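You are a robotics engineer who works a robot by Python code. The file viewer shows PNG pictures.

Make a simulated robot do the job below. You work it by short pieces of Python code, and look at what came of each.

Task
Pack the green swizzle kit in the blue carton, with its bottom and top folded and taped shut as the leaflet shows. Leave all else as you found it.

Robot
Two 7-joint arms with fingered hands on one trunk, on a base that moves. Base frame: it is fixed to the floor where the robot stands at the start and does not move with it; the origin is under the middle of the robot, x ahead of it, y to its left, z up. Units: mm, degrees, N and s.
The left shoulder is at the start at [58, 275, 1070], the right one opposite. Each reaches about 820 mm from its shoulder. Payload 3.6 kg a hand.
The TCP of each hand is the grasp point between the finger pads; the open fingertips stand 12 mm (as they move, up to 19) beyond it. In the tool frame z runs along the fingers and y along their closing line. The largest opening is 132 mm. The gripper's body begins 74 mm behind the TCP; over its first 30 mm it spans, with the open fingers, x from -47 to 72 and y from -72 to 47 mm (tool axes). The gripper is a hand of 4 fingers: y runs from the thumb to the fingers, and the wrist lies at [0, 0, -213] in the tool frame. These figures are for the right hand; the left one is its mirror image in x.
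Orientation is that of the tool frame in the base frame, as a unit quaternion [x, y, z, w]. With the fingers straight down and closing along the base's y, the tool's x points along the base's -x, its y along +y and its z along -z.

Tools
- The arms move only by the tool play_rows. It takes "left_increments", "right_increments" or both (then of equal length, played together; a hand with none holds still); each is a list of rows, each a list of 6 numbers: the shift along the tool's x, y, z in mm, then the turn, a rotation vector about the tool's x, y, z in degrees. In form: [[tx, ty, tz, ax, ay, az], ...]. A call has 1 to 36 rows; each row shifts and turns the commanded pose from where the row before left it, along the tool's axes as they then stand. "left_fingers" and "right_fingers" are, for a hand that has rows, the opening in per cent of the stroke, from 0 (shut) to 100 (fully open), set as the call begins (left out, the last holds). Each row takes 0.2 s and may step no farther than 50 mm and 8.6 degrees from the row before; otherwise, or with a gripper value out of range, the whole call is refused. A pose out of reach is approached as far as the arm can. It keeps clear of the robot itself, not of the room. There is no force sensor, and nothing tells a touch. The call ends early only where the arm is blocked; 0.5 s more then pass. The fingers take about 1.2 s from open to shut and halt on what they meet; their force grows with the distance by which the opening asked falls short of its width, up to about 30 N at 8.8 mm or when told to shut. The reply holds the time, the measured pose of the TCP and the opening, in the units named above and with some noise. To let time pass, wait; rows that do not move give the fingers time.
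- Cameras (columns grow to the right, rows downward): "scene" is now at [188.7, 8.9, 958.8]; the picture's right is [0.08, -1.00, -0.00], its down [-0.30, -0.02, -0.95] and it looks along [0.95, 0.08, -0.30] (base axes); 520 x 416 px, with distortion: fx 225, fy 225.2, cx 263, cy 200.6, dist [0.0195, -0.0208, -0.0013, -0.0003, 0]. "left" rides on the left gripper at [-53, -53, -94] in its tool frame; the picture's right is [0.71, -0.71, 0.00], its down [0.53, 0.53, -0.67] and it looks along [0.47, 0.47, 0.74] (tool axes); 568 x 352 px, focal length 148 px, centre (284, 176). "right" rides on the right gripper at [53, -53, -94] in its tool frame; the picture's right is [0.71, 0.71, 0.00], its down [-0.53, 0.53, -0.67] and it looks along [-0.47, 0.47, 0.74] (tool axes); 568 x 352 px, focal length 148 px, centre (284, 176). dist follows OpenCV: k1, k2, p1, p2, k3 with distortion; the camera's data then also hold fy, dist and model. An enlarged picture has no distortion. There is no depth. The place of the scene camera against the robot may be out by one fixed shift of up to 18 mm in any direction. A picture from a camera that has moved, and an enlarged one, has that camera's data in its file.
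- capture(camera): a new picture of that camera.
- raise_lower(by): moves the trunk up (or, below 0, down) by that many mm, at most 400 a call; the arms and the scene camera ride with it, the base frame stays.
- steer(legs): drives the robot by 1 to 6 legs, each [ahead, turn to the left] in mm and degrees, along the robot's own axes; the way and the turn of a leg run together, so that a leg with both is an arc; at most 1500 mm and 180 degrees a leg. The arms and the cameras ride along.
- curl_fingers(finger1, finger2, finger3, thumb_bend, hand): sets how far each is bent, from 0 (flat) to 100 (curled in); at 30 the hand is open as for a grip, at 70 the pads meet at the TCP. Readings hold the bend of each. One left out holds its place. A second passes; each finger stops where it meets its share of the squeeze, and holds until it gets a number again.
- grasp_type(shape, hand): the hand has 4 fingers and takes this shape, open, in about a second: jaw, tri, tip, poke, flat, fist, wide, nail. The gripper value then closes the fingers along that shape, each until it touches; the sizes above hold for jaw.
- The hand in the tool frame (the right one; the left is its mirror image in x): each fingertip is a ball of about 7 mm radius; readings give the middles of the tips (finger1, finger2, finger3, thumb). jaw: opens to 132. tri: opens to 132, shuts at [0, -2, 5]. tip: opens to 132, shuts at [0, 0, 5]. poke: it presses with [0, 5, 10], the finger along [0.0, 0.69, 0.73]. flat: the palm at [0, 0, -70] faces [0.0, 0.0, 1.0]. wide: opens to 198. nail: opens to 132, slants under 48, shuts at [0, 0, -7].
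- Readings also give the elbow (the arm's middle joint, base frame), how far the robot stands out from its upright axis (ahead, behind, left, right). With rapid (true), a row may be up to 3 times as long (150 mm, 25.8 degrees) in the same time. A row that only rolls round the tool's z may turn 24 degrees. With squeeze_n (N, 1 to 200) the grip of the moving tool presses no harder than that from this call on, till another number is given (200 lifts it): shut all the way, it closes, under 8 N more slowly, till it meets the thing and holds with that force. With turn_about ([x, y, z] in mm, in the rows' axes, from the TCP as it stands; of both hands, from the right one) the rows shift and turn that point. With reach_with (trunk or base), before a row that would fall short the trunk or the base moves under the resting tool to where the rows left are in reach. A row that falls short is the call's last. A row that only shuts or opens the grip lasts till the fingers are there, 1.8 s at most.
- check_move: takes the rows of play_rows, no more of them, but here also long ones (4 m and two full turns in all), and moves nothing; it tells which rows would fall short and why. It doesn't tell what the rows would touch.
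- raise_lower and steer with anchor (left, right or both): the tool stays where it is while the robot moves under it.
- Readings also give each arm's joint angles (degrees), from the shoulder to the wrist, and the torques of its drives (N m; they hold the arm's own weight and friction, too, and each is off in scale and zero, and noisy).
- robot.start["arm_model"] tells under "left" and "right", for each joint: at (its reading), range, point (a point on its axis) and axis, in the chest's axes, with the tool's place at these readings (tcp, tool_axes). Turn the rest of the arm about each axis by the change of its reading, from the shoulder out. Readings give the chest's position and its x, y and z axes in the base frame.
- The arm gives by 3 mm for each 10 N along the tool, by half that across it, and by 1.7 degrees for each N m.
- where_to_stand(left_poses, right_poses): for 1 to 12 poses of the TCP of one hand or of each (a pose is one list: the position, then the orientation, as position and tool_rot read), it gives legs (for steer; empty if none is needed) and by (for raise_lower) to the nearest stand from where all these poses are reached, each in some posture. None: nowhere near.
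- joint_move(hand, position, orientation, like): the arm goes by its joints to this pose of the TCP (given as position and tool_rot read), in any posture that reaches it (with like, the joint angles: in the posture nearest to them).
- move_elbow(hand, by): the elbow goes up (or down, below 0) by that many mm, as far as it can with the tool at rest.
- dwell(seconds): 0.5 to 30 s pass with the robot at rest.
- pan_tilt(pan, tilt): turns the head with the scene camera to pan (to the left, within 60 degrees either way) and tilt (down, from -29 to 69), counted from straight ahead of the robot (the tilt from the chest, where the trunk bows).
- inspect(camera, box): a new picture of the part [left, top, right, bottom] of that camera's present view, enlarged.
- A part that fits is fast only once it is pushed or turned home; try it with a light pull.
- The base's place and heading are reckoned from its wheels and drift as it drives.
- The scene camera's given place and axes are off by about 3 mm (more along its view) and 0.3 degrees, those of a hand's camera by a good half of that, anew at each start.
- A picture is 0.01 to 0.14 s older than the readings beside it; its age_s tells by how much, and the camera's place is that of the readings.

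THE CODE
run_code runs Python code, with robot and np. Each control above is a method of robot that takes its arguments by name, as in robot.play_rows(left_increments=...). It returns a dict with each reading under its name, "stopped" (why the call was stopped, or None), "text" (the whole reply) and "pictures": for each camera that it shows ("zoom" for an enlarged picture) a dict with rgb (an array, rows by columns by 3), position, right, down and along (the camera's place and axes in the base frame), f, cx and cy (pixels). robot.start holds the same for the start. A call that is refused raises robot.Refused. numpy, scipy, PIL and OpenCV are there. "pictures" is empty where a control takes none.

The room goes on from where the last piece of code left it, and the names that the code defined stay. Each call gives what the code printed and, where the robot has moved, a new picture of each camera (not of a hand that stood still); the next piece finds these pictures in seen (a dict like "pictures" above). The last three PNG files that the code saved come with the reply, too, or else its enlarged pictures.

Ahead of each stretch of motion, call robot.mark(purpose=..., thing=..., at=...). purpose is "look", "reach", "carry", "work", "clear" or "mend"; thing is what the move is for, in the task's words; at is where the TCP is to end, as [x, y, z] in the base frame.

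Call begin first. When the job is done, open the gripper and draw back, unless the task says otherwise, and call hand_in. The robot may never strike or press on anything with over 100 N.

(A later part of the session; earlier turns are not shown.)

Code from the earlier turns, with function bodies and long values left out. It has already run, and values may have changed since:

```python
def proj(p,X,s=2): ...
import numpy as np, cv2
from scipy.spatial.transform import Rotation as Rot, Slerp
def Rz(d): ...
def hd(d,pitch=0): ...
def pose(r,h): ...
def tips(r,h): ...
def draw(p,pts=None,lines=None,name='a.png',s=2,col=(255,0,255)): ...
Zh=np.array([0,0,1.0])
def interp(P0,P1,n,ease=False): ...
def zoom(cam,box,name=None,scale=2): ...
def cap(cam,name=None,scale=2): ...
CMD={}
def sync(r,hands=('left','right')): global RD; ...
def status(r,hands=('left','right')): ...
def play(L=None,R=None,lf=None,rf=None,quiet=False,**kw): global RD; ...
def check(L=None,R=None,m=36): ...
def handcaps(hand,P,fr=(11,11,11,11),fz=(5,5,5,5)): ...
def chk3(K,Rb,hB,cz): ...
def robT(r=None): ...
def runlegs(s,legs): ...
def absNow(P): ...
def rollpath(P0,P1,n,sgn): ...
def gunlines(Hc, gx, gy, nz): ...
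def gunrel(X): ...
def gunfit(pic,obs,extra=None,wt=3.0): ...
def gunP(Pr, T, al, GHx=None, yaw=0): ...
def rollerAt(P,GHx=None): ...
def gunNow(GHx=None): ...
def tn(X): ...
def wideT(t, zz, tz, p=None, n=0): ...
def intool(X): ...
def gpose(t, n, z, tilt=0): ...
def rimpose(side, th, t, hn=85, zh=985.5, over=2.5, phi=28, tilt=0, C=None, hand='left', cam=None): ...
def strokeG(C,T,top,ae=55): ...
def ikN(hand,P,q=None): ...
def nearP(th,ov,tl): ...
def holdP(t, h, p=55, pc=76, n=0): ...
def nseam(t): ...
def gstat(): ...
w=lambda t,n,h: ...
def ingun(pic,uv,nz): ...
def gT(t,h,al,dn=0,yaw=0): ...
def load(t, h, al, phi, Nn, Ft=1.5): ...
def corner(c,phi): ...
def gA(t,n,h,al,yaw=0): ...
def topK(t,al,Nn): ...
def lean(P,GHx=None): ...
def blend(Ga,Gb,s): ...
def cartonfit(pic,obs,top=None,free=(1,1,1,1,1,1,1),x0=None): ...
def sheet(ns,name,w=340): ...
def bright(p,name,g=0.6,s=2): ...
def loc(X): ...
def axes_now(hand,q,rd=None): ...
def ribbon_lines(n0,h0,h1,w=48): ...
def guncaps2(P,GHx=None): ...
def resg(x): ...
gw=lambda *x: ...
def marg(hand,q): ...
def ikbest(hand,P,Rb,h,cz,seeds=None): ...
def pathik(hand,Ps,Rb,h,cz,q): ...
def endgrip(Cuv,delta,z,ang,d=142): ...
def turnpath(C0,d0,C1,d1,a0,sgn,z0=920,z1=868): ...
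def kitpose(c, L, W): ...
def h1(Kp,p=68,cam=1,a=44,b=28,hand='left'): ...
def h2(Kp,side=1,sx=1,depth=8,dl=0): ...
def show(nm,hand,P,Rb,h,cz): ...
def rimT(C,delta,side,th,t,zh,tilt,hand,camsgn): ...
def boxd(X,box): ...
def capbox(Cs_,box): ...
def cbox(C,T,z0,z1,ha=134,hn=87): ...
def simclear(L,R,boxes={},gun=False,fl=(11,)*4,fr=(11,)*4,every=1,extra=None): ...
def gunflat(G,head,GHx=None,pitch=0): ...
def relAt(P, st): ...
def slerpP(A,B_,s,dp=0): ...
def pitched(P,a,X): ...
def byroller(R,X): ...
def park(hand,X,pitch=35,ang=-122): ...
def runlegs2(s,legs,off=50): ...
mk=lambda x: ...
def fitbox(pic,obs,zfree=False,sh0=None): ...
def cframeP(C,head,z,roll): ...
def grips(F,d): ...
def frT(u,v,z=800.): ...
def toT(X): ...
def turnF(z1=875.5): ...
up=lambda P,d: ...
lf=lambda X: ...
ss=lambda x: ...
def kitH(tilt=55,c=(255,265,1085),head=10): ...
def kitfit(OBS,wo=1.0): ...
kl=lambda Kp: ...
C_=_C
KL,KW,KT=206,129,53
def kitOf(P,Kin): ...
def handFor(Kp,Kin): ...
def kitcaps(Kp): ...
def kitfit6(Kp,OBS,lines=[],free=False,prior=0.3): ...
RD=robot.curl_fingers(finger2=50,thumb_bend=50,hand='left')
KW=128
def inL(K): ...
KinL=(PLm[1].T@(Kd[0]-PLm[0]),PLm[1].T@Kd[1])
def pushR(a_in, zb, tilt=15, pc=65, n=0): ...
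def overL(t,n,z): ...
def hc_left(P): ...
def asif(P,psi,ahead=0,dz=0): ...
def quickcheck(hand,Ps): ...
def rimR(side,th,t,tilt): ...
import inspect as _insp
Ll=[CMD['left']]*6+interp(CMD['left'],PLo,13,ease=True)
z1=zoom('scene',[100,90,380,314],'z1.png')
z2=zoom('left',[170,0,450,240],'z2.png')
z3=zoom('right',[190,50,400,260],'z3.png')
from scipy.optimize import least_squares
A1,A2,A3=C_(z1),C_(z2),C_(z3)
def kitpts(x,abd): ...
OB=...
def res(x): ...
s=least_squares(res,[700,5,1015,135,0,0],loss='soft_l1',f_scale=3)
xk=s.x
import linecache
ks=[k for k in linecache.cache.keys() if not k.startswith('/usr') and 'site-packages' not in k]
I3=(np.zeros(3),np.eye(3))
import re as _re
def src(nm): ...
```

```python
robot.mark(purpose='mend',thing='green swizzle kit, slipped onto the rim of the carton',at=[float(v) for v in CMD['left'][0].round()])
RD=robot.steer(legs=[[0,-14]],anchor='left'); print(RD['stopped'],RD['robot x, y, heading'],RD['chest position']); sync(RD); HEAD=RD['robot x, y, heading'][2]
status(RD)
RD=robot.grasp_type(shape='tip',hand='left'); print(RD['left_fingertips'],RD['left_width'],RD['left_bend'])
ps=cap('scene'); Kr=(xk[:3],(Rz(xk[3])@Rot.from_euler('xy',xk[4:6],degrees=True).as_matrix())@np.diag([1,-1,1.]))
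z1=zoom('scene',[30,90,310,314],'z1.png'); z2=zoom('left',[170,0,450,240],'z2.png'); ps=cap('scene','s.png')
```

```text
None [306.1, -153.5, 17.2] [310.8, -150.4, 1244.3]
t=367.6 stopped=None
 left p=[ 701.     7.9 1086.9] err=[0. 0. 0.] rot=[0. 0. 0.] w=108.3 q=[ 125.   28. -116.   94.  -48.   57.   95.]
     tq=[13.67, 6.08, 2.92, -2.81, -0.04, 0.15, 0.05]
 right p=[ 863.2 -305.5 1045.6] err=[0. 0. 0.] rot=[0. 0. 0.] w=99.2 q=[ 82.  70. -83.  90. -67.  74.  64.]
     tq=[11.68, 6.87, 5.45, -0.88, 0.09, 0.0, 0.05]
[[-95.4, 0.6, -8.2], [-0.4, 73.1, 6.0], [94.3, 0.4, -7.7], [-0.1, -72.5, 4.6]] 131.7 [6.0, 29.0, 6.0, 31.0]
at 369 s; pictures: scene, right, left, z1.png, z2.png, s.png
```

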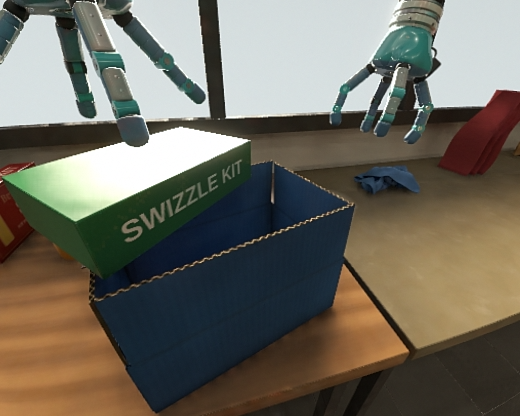

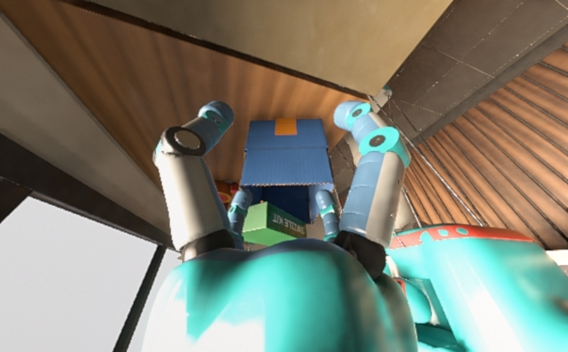

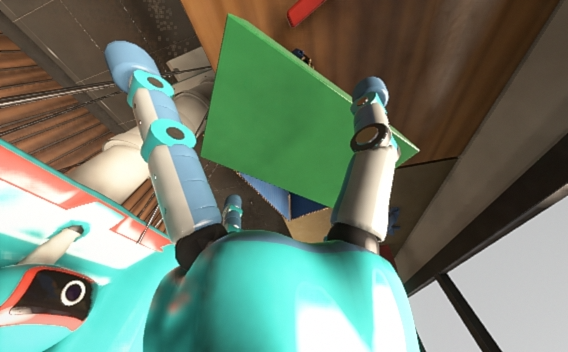

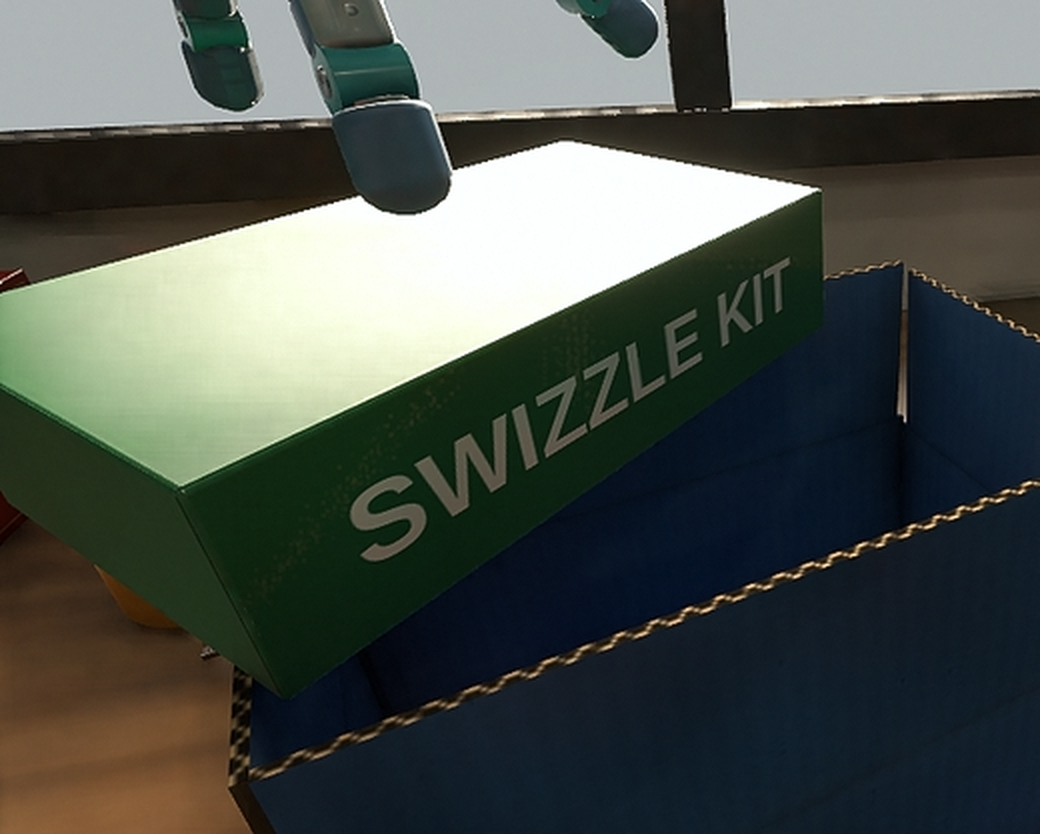

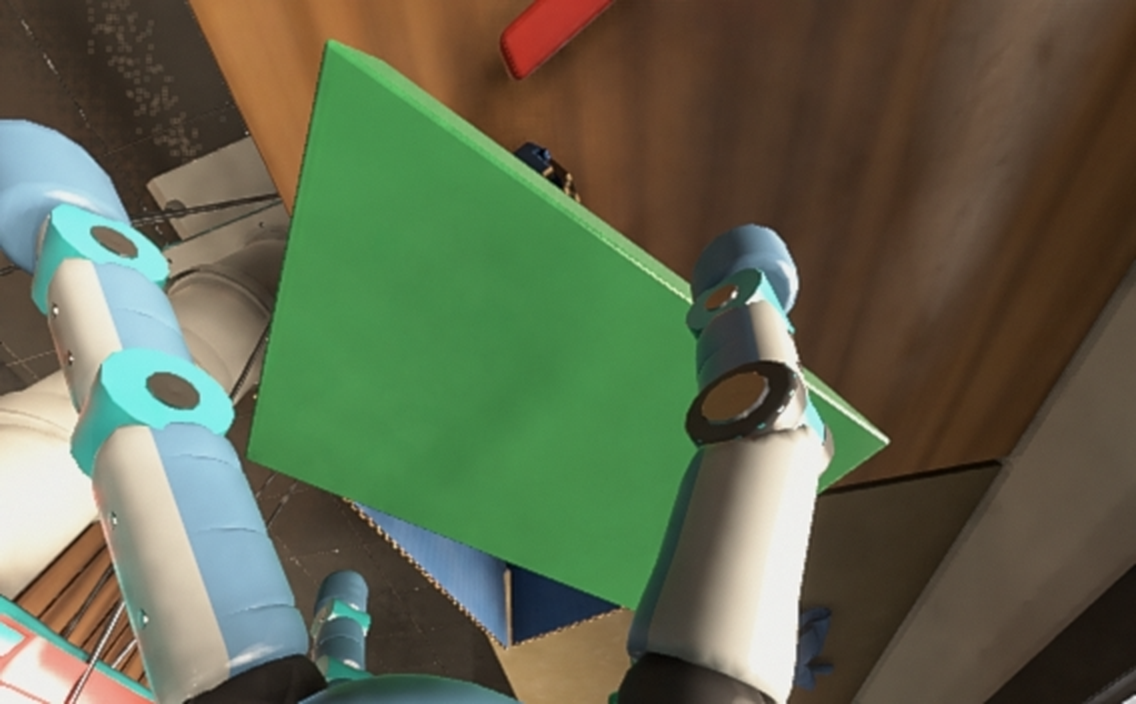

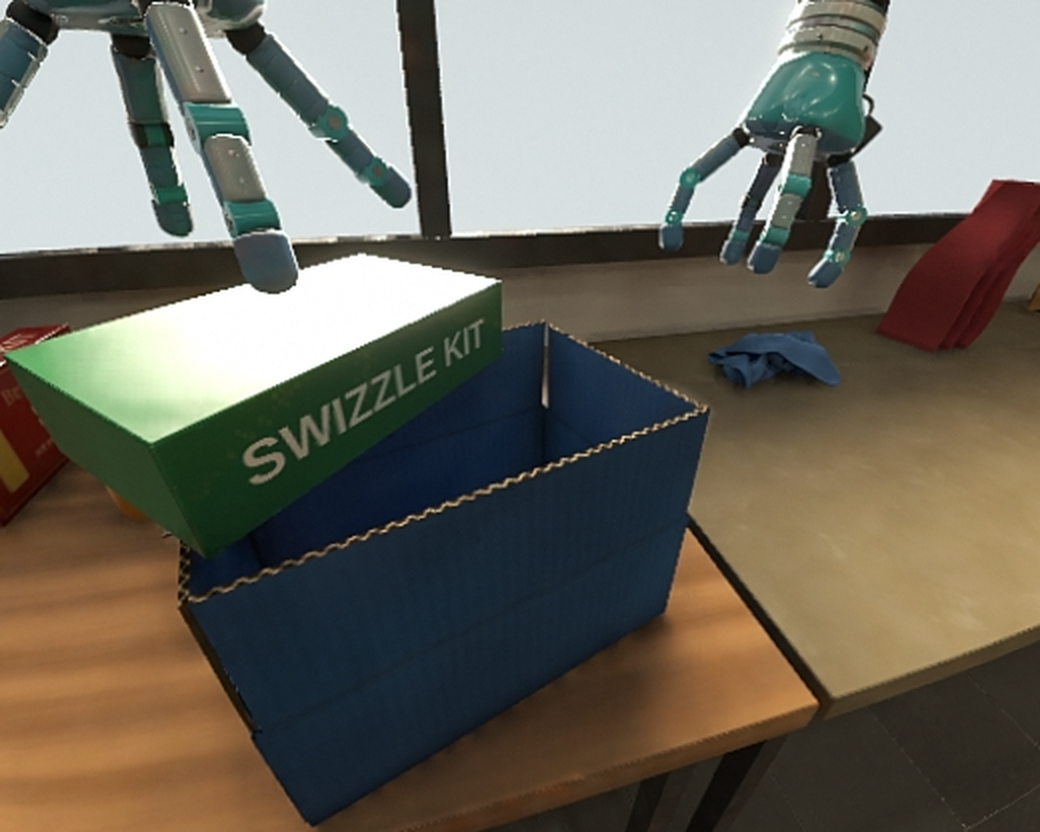

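```python
OBS=[(z2,[((1,1,1),(330,40)),((1,-1,1),(248,457)),((-1,1,1),(888,440)),((1,1,-1),(380,60)),(((1,-1,1),(-1,-1,1)),(500,560)),(((1,-1,1),(-1,-1,1)),(630,608)),(((-1,1,1),(-1,-1,1)),(822,492))]),
     (ps,[((1,-1,1),(152,444)),((-1,-1,1),(501,281)),((-1,1,1),(361,254)),((1,1,1),(5,355)),((1,-1,-1),(205,557)),((-1,-1,-1),(502,358))]),
     (z1,[((1,-1,1),(181,488)),((-1,-1,1),(821,190)),((-1,1,1),(564,141)),((1,-1,-1),(288,699)),((-1,-1,-1),(823,329))])]
print(KL,KW,KT)
Kf=kitfit6(Kr,OBS,prior=0.1)
Kf2=kitfit6(Kr,OBS,prior=0.1,free=True)
for K in (Kf,Kf2): print(K[0].round(1),np.degrees(np.arctan2(K[1][1,0],K[1][0,0])).round(1),K[1][:,2].round(3))
x=fitbox(ps,[((132,-86,799),(312,826)),((-132,-86,799),(665,611)),((131,-85,987),(186,602)),((-131,-85,987),(708,409)),((-131,85,987),(545,322))],zfree=True)
```

```text
206 128 53
shift L,W,N [ 1.  -2.4  0.3] rot [0.6 0.7 0.6] size [206. 128.  53.] off [ 6.1  2.5 -1.7  5.5  1.6 -1.3] res [ 0.  -0.2 -0.7  1.3  0.6  0.3  0.7  0.2  0.9 -0.2 -1.4 -0.7  0.4 -0.3  0.9 -0.3  0.6 -0.7 -1.1  1.9  0.2 -0.4 -1.  -0.3  0.9  0.6  0.8  0.5  0.5 -0.3 -1.
  0.2 -1.6]
shift L,W,N [ 1.5 -1.7  1.2] rot [0.6 0.8 0.6] size [204.5 126.6  53.5] off [ 4.8  0.8 -2.2  4.2 -0.  -1.8] res [-0.2 -0.1 -0.8  0.9  0.6  0.6  0.9  0.4  1.1 -0.1 -1.2 -0.9  0.1 -0.5  0.8 -0.2  0.5 -0.5 -1.2  2.1  0.6 -0.5 -0.7 -0.5  0.3  0.2  0.6  0.8  0.3  0.2 -0.4
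 -0.2 -0.9]
[ 723.2   -8.8 1015.8] 151.5 [-0. -0.  1.]
[ 723.    -8.  1016.7] 151.5 [-0. -0.  1.]
centre [728.  -80.8] table [142.3 210.3] T head 121.4 (table 103.8) shear 2.5 dz -3.1 res [ 1. -4. -2. -2. -2.  3.  2. -1.  1.  1.]
at 369 s; pictures: none, as the robot has not moved
```

```python
def downL(X,h):
    x=-hd(h); zz=-Zh; return (np.array(X,float),np.array([x,np.cross(zz,x),zz]).T)
Pk=downL([723.1,-8.5,1060],151.5)
Lr=interp(CMD['left'],Pk,5,True)
if check(Lr,None):
    robot.mark(purpose='mend',thing='green swizzle kit, grip it anew on the rim',at=[723,-8,1044])
    r=play(Lr,None)
    z2=zoom('left',[110,0,470,270],'z2.png'); ps=cap('scene','s.png'); z1=zoom('scene',[20,70,270,270],'z1.png')
    print(tips(RD,'left').round(1))
```

```text
every row is in reach (5 rows)
t=369.9 stopped=None
 left p=[ 723.2   -9.2 1059.4] err=[ 0.1 -0.7 -0.6] rot=[-0.2  0.3  0.3] w=131.8 q=[ 123.   22. -119.   86.  -45.   55.  108.]
     tq=[14.43, 7.27, 2.06, -2.19, -0.06, 0.02, 0.12]
[[ 638.9   35.4 1067.9]
 [ 688.2  -73.4 1053.8]
 [ 806.1  -54.1 1066.8]
 [ 757.4   54.7 1054.4]]
at 370 s; pictures: scene, left, z2.png, s.png, z1.png
```

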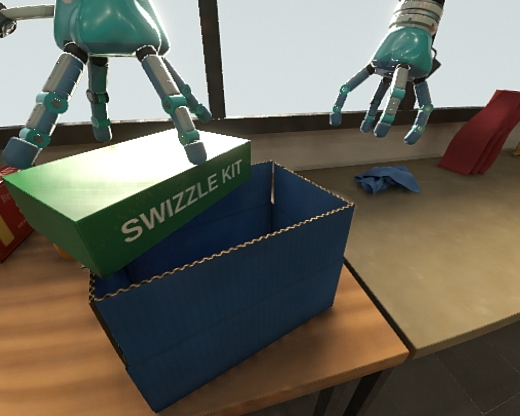

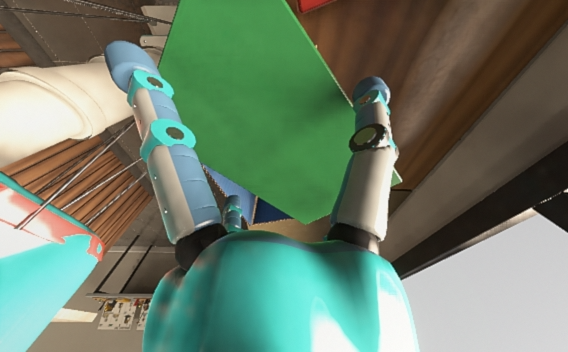

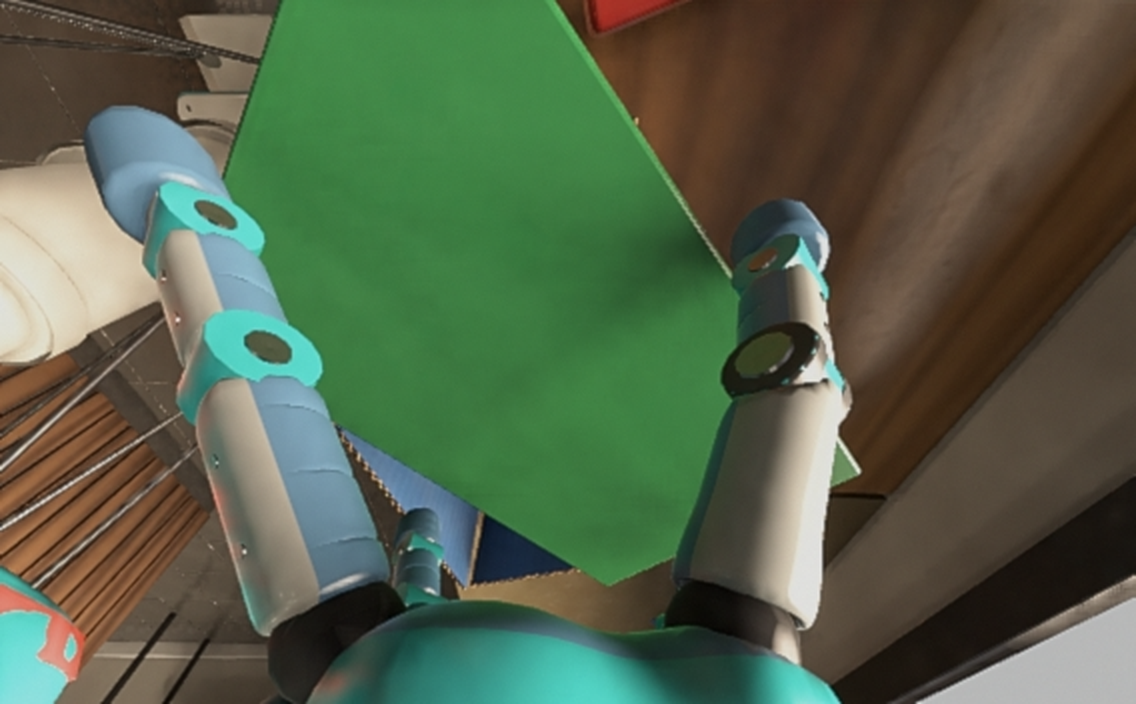

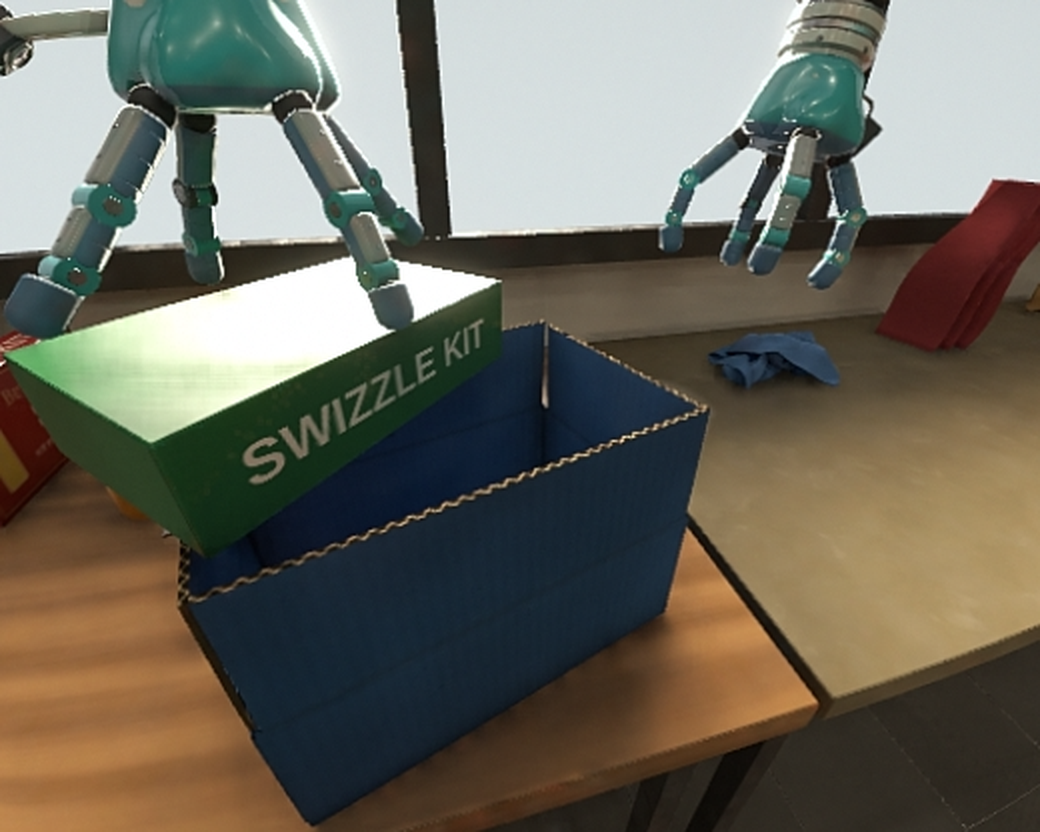

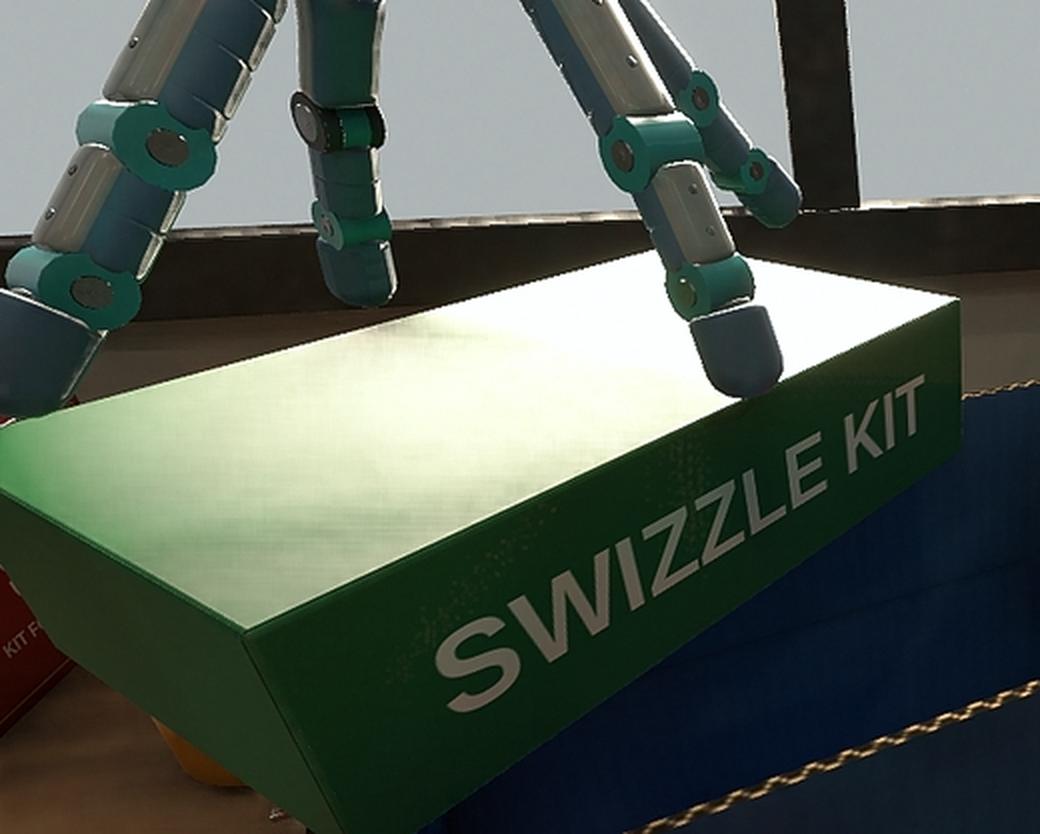

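```python
tl=tips(RD,'left')
print(proj(C_(z1),tl).round(0))
draw(C_(z1),pts=tl,lines=kl(Kf) if False else None,name='a.png')
OBS=[(z2,[((-1,1,1),(861,471)),((-1,-1,1),(609,586)),(((1,1,1),(1,-1,1)),(279,0)),(((1,1,1),(1,-1,1)),(224,175)),(((1,1,1),(-1,1,1)),(550,0)),(((1,1,1),(-1,1,1)),(728,278)),(((1,-1,1),(-1,-1,1)),(340,428)),(((1,-1,1),(-1,-1,1)),(500,522)),(((-1,1,1),(-1,-1,1)),(672,559))]),
     (z1,[((1,-1,1),(247,631)),((-1,-1,1),(959,298)),((-1,-1,-1),(962,455)),(((1,1,1),(-1,1,1)),(200,366)),(((1,1,1),(-1,1,1)),(640,254)),(((1,1,1),(1,-1,1)),(0,487))]),
     (ps,[((1,-1,1),(152,444)),((-1,-1,1),(501,281)),((1,1,1),(5,355)),((1,-1,-1),(205,557)),((-1,-1,-1),(502,358))])]
for fr_ in (False,True):
    K=kitfit6(Kf,OBS,prior=0.3,free=fr_); PLm=pose(RD,'left')
    print('tips in kit frame',((tl-K[0])@K[1]).round(1).tolist())
    if not fr_: Kg=K
```

```text
[[ 20. 375.]
 [750. 364.]
 [782. 204.]
 [371. 277.]]
shift L,W,N [-1.3 -1.  -0.7] rot [ 0.1 -0.3 -0.2] size [206. 128.  53.] off [ 3.9  2.8  0.3  5.3  4.1 -1.1] res [-0.   0.7 -1.2 -0.2  0.4 -0.2 -0.6  1.9 -0.5 -0.5 -1.1 -0.6 -0.3  1.   1.5 -0.2 -2.1 -1.1  0.1  0.1 -0.2  0.3 -0.5  1.4 -1.3 -1.3  2.   0.3 -0.8 -0.6]
tips in kit frame [[96.1, 1.6, 53.5], [1.3, -71.4, 40.7], [-93.6, 1.6, 51.1], [0.9, 74.2, 37.4]]
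shift L,W,N [-1.  -0.2 -0.2] rot [ 0.2 -0.2 -0.2] size [204.7 126.1  53.7] off [ 2.2  0.8  0.   3.8  2.4 -1.3] res [ 0.1  1.1 -0.5 -0.1  0.3 -0.3 -0.9  1.6  0.2  0.  -0.8 -0.7 -0.4  0.9  1.  -0.2 -1.3 -1.4  0.2  0.3 -0.4 -0.1 -0.8  1.1 -1.  -1.3  2.3  0.8 -0.9 -0.3]
tips in kit frame [[95.7, 0.8, 53.1], [0.9, -72.1, 40.2], [-94.0, 0.9, 50.4], [0.5, 73.4, 36.8]]
at 370 s; pictures: a.png
```

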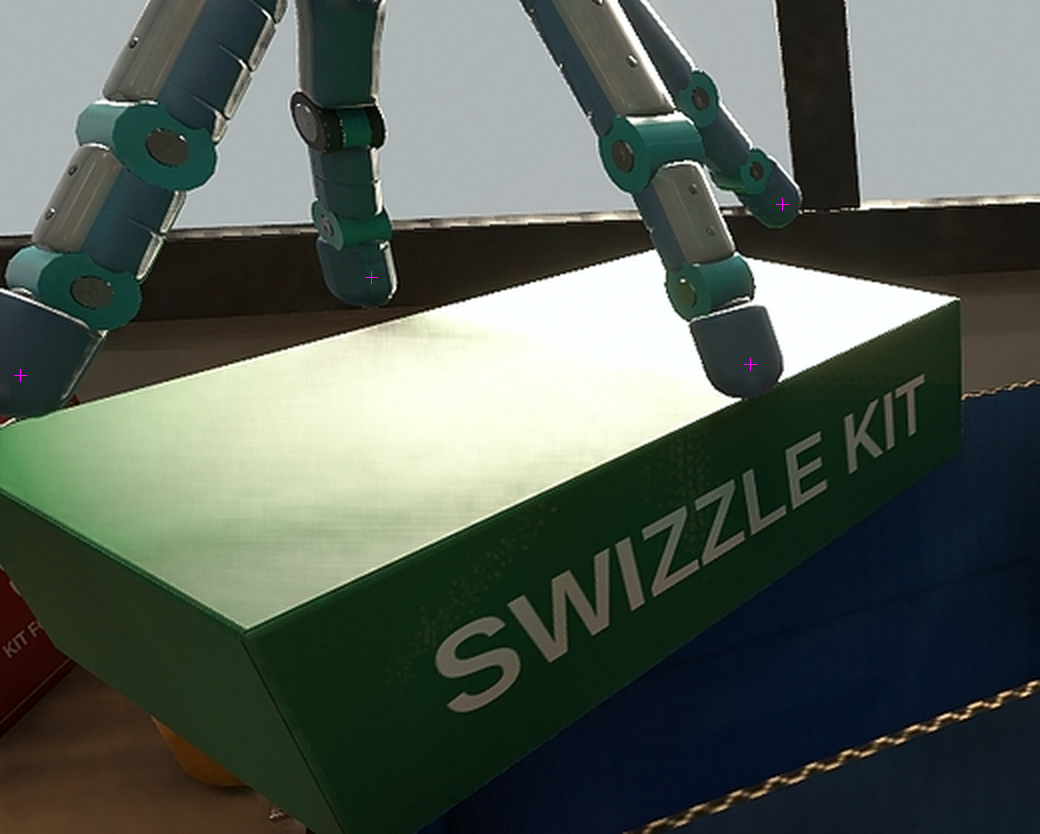

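```python
Km=(Kg[0]*0.5+K[0]*0.5,Kg[1])
Lk,Wk,Nk=Km[1].T
print(Lk.round(3),Wk.round(3),Nk.round(3))
# hand axes matched to the kit (the left camera is the reference)
tf=np.array(RD['left_fingertips'])
zt=-Nk; xt=-Lk; Rt=np.array([xt,np.cross(zt,xt),zt]).T
Rt=Rt@Rot.from_rotvec([np.radians(-0.4),0,0]).as_matrix()
ymid=(tf[1,1]+tf[3,1])/2
Pg=(Km[0]+Nk*(KT/2+7.8-7.9)-Rt[:,1]*ymid,Rt)
print(Pg[0].round(1),((Pg[0]+tf@Rt.T-Km[0])@Km[1]).round(1).tolist())
err=PLm[0]-CMD['left'][0]; print(err.round(1), np.degrees(Rot.from_matrix(CMD['left'][1].T@PLm[1]).as_rotvec()).round(1))
Pg1=up(Pg,6)
r=play(interp(CMD['left'],Pg1,3,True),None)
tl=tips(RD,'left'); print(((tl-Km[0])@Km[1]).round(1).tolist(), RD['left_fingertips'])
z2=zoom('left',[110,0,470,270],'z2.png'); z1=zoom('scene',[20,70,270,270],'z1.png')
```

```text
[-0.9  0.5 -0. ] [0.5 0.9 0. ] [-0. -0.  1.]
[ 723.5  -10.2 1041.7] [[95.4, -0.2, 34.6], [0.4, -72.8, 20.9], [-94.3, -0.0, 34.1], [0.1, 72.8, 21.3]]
[ 0.1 -0.7 -0.6] [-0.3 -0.2 -0.3]
t=370.9 stopped=None
 left p=[ 722.7  -10.5 1047.2] err=[-0.8 -0.3 -0.5] rot=[-0.2  0.  -0.2] w=131.8 q=[ 123.   20. -120.   87.  -47.   52.  109.]
     tq=[14.47, 7.14, 1.79, -1.92, 0.11, 0.04, 0.01]
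[[95.9, -0.5, 40.0], [1.1, -73.4, 26.7], [-96.3, -0.3, 41.4], [0.0, 73.8, 26.8]] [[-95.4, 0.6, -8.2], [-0.4, 73.1, 6.0], [96.8, -0.1, -9.4], [0.3, -74.1, 4.3]]
at 371 s; pictures: scene, left, z2.png, z1.png
```

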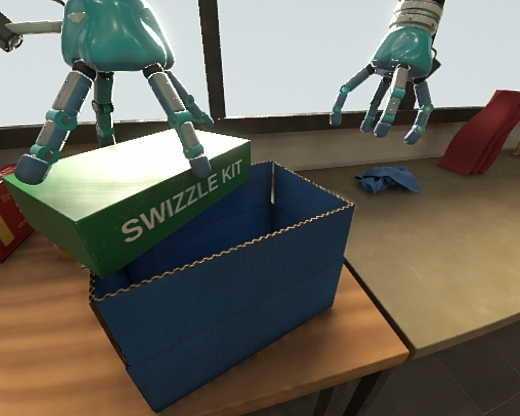

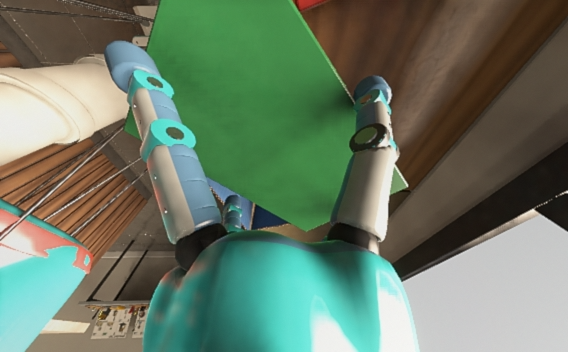

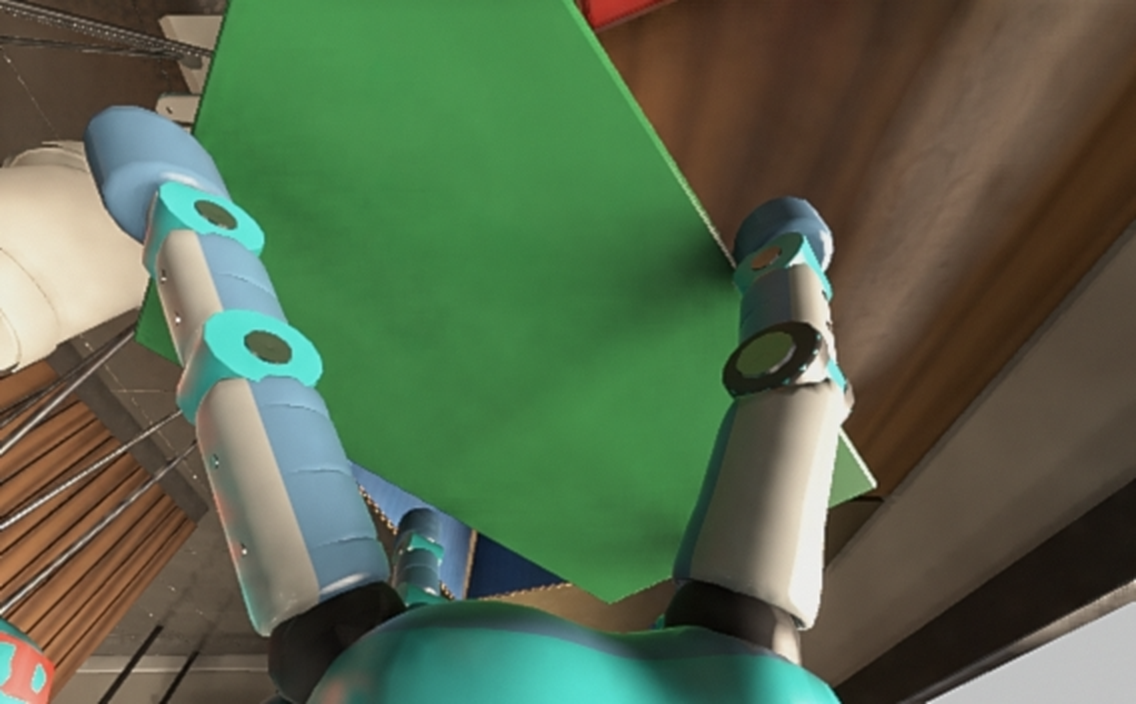

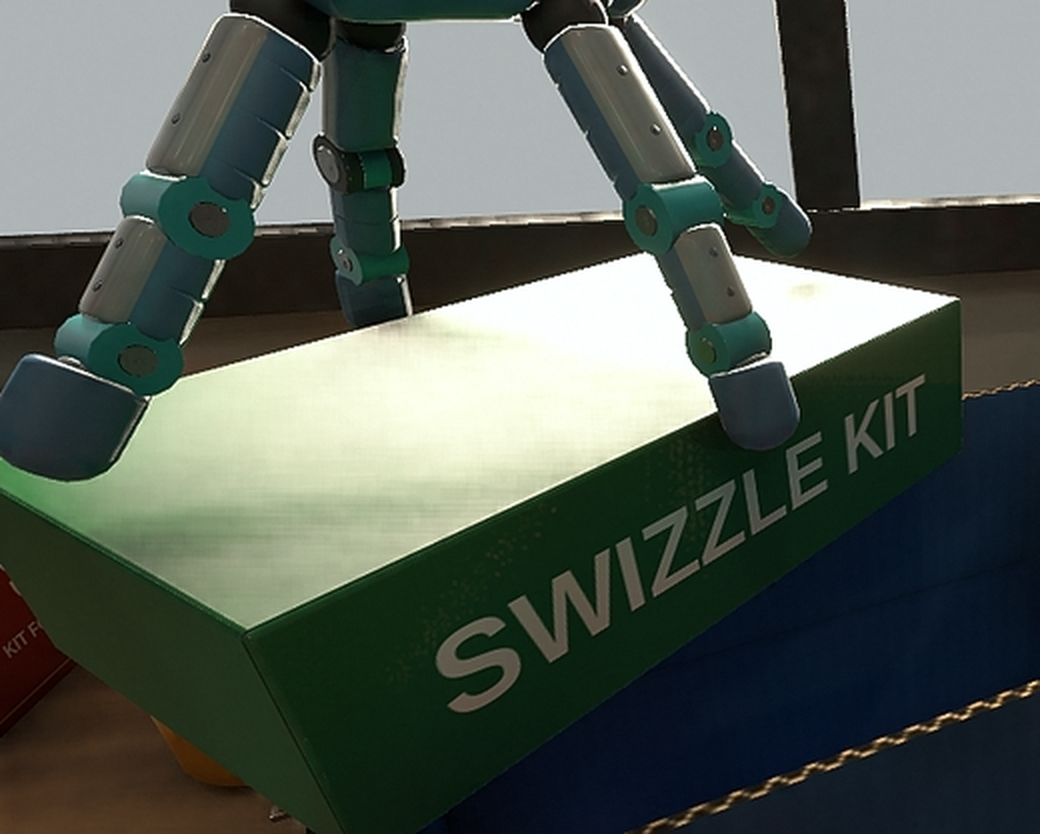

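```python
Pg2=up(Pg,-0.6)
r=play(interp(CMD['left'],Pg2,2),None)
tl=tips(RD,'left'); print(((tl-Km[0])@Km[1]).round(1).tolist(), RD['left_fingertips'])
z2=zoom('left',[110,0,470,270],'z2.png'); z1=zoom('scene',[20,70,270,270],'z1.png')
```

```text
t=371.7 stopped=None
 left p=[ 724.1  -11.1 1041.1] err=[ 0.6 -0.9 -0. ] rot=[ 0.   0.1 -0.2] w=131.7 q=[ 122.   20. -120.   87.  -47.   52.  110.]
     tq=[14.33, 5.87, 3.06, -2.04, 0.22, 0.0, 0.04]
[[94.4, -0.6, 34.1], [-0.4, -73.4, 20.3], [-97.8, -0.4, 35.0], [-1.4, 73.8, 20.9]] [[-95.4, 0.6, -8.2], [-0.4, 73.1, 6.0], [96.8, -0.1, -9.4], [0.3, -74.1, 4.3]]
at 372 s; pictures: scene, left, z2.png, z1.png
```

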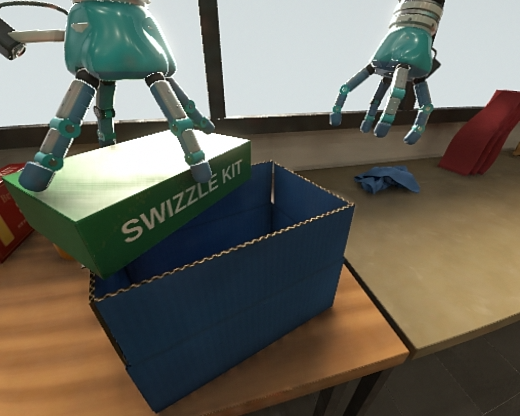

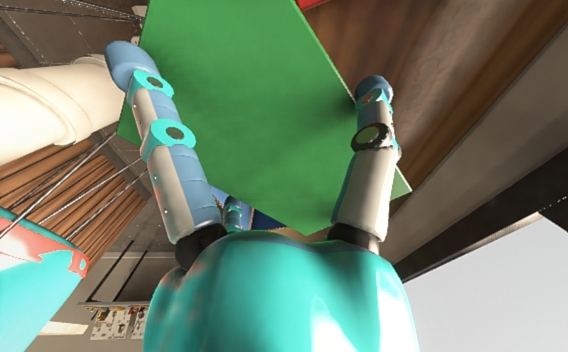

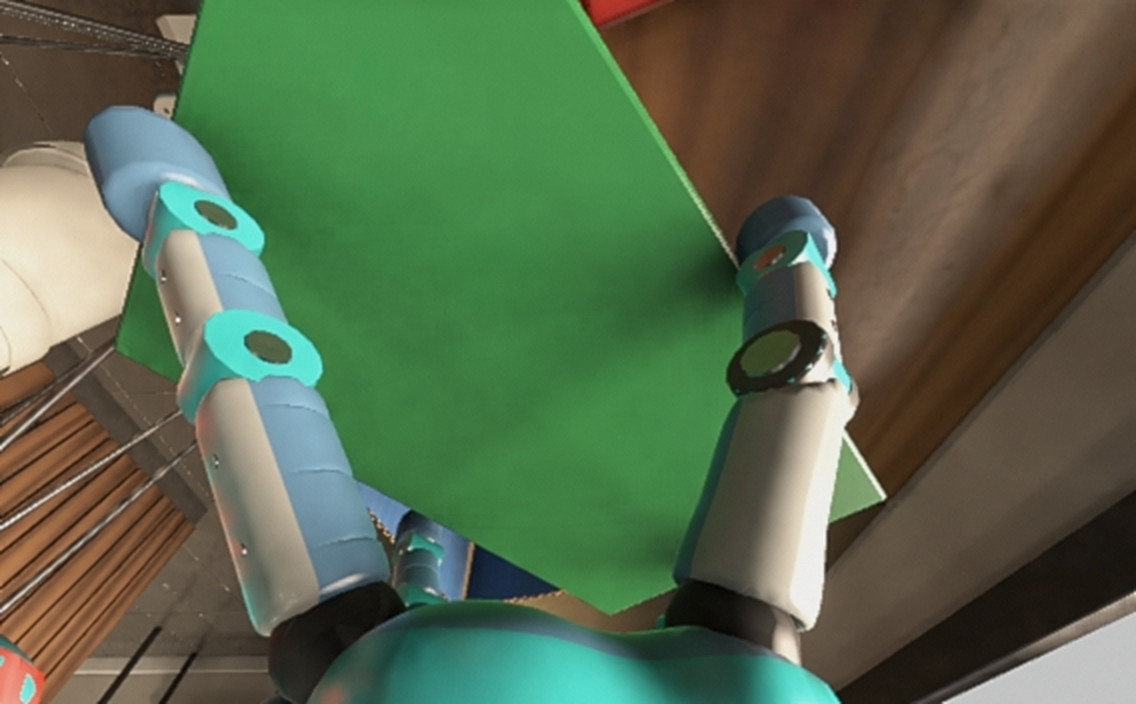

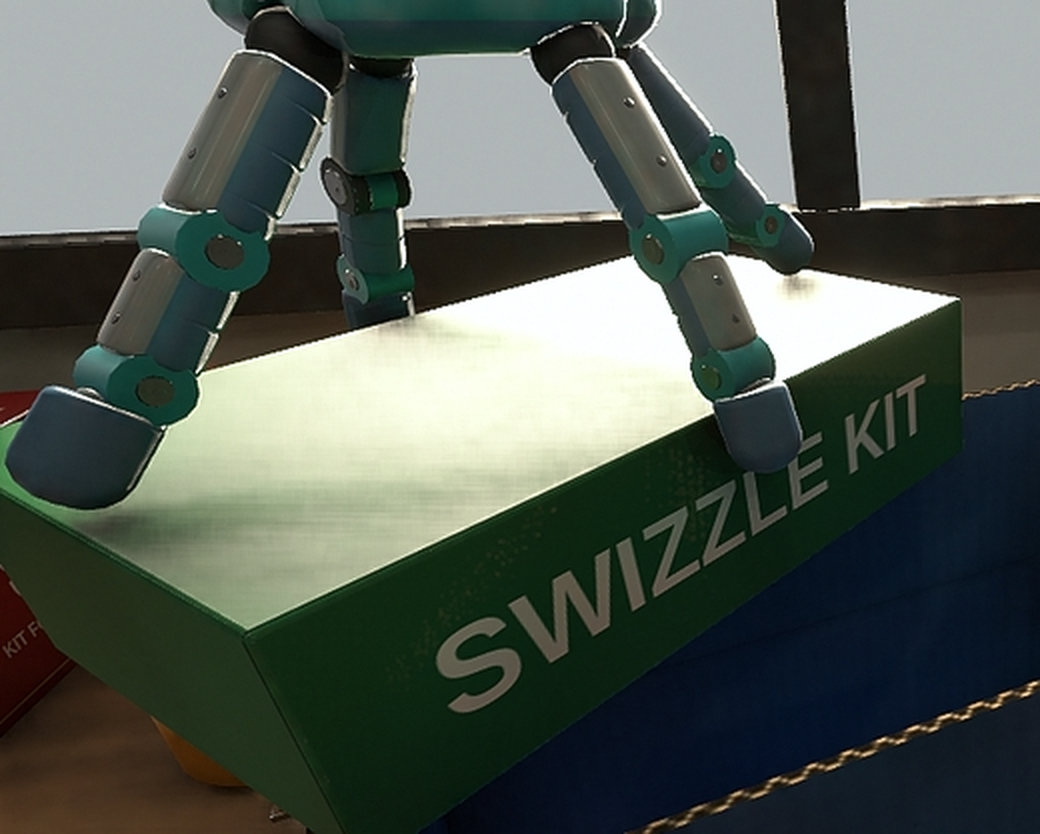

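```python
r=play([CMD['left']],None,lf=0); print(RD['left_fingertips'],RD['left_bend'])
za=zoom('scene',[20,70,270,270],'za.png'); zb=zoom('left',[110,0,470,270],'zb.png')
```

```text
t=372.8 stopped=None
 left p=[ 724.7  -10.9 1042.6] err=[ 1.2 -0.7  1.5] rot=[-0.2 -0.1 -0.2] w=128.0 q=[ 122.   20. -120.   87.  -47.   52.  110.]
     tq=[12.85, 6.28, 3.27, -1.47, 0.53, -0.07, 0.05]
[[-90.3, 0.5, -4.0], [0.1, 67.0, 6.2], [92.2, 0.1, -4.5], [0.2, -70.7, 5.9]] [12.0, 34.0, 10.0, 31.0]
at 373 s; pictures: scene, left, za.png, zb.png
```

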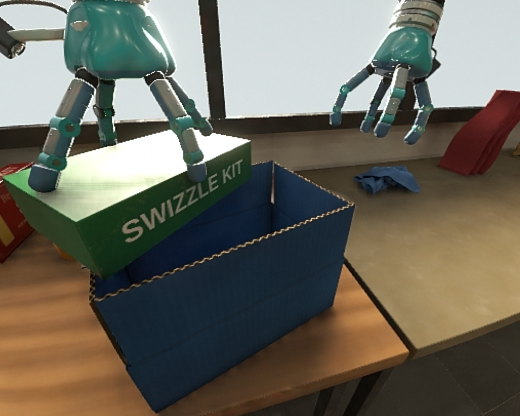

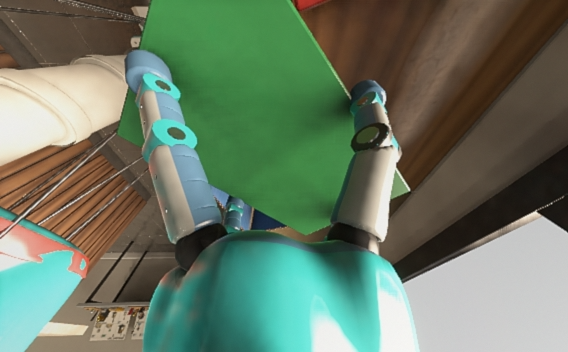

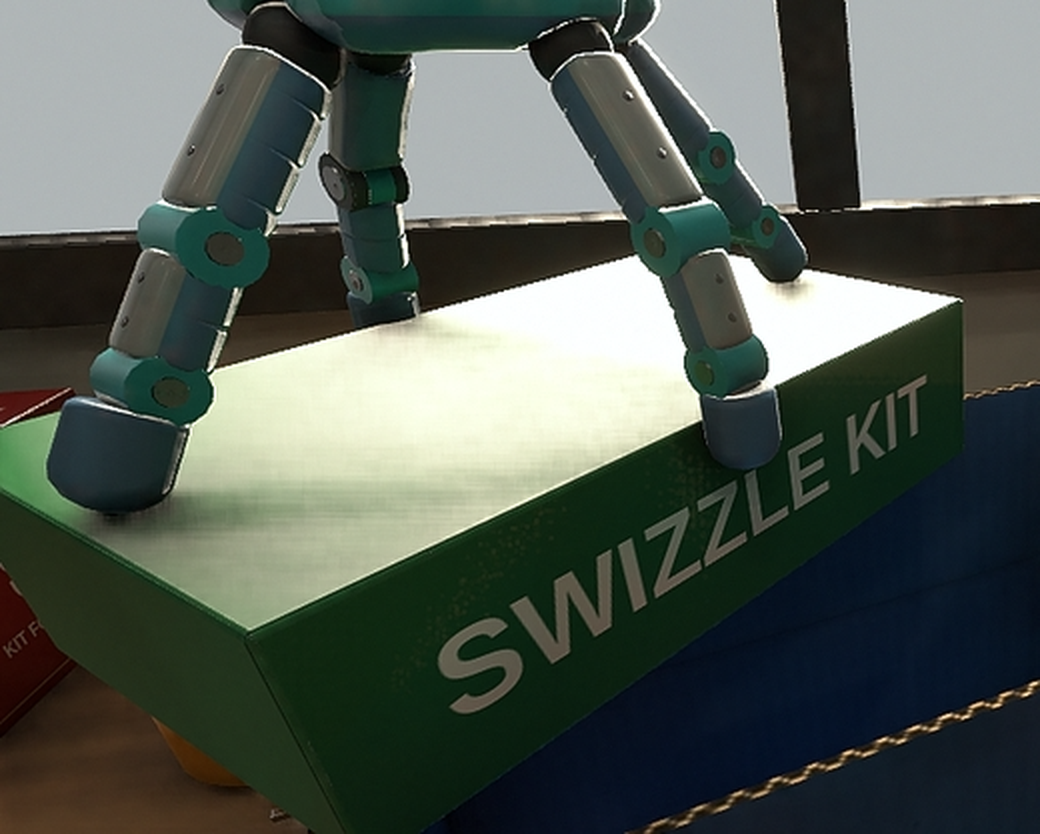

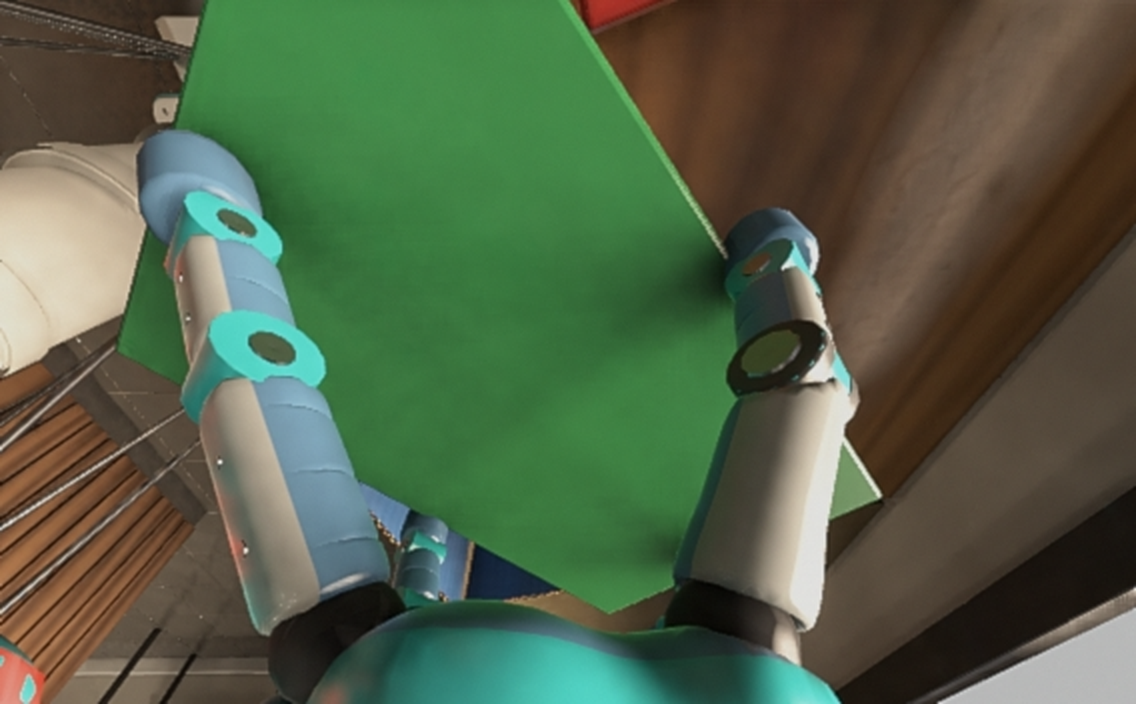

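```python
RD=robot.curl_fingers(finger1=0,finger3=0,hand='left'); status(RD,('left',)); print(RD['left_fingertips'],RD['left_bend'])
za=zoom('scene',[20,70,270,270],'za.png'); zb=zoom('left',[110,0,470,270],'zb.png')
```

```text
t=373.8 stopped=None
 left p=[ 724.6  -10.9 1042.4] err=[ 1.1 -0.7  1.3] rot=[-0.3 -0.1 -0.2] w=106.6 q=[ 122.   20. -120.   87.  -47.   52.  110.]
     tq=[12.98, 6.01, 2.57, -1.93, 0.43, -0.13, 0.03]
[[-98.4, -0.4, -11.6], [0.1, 67.0, 6.2], [96.5, -0.8, -10.7], [-0.7, -71.5, 5.3]] [1.0, 34.0, 3.0, 32.0]
at 374 s; pictures: scene, left, za.png, zb.png
```

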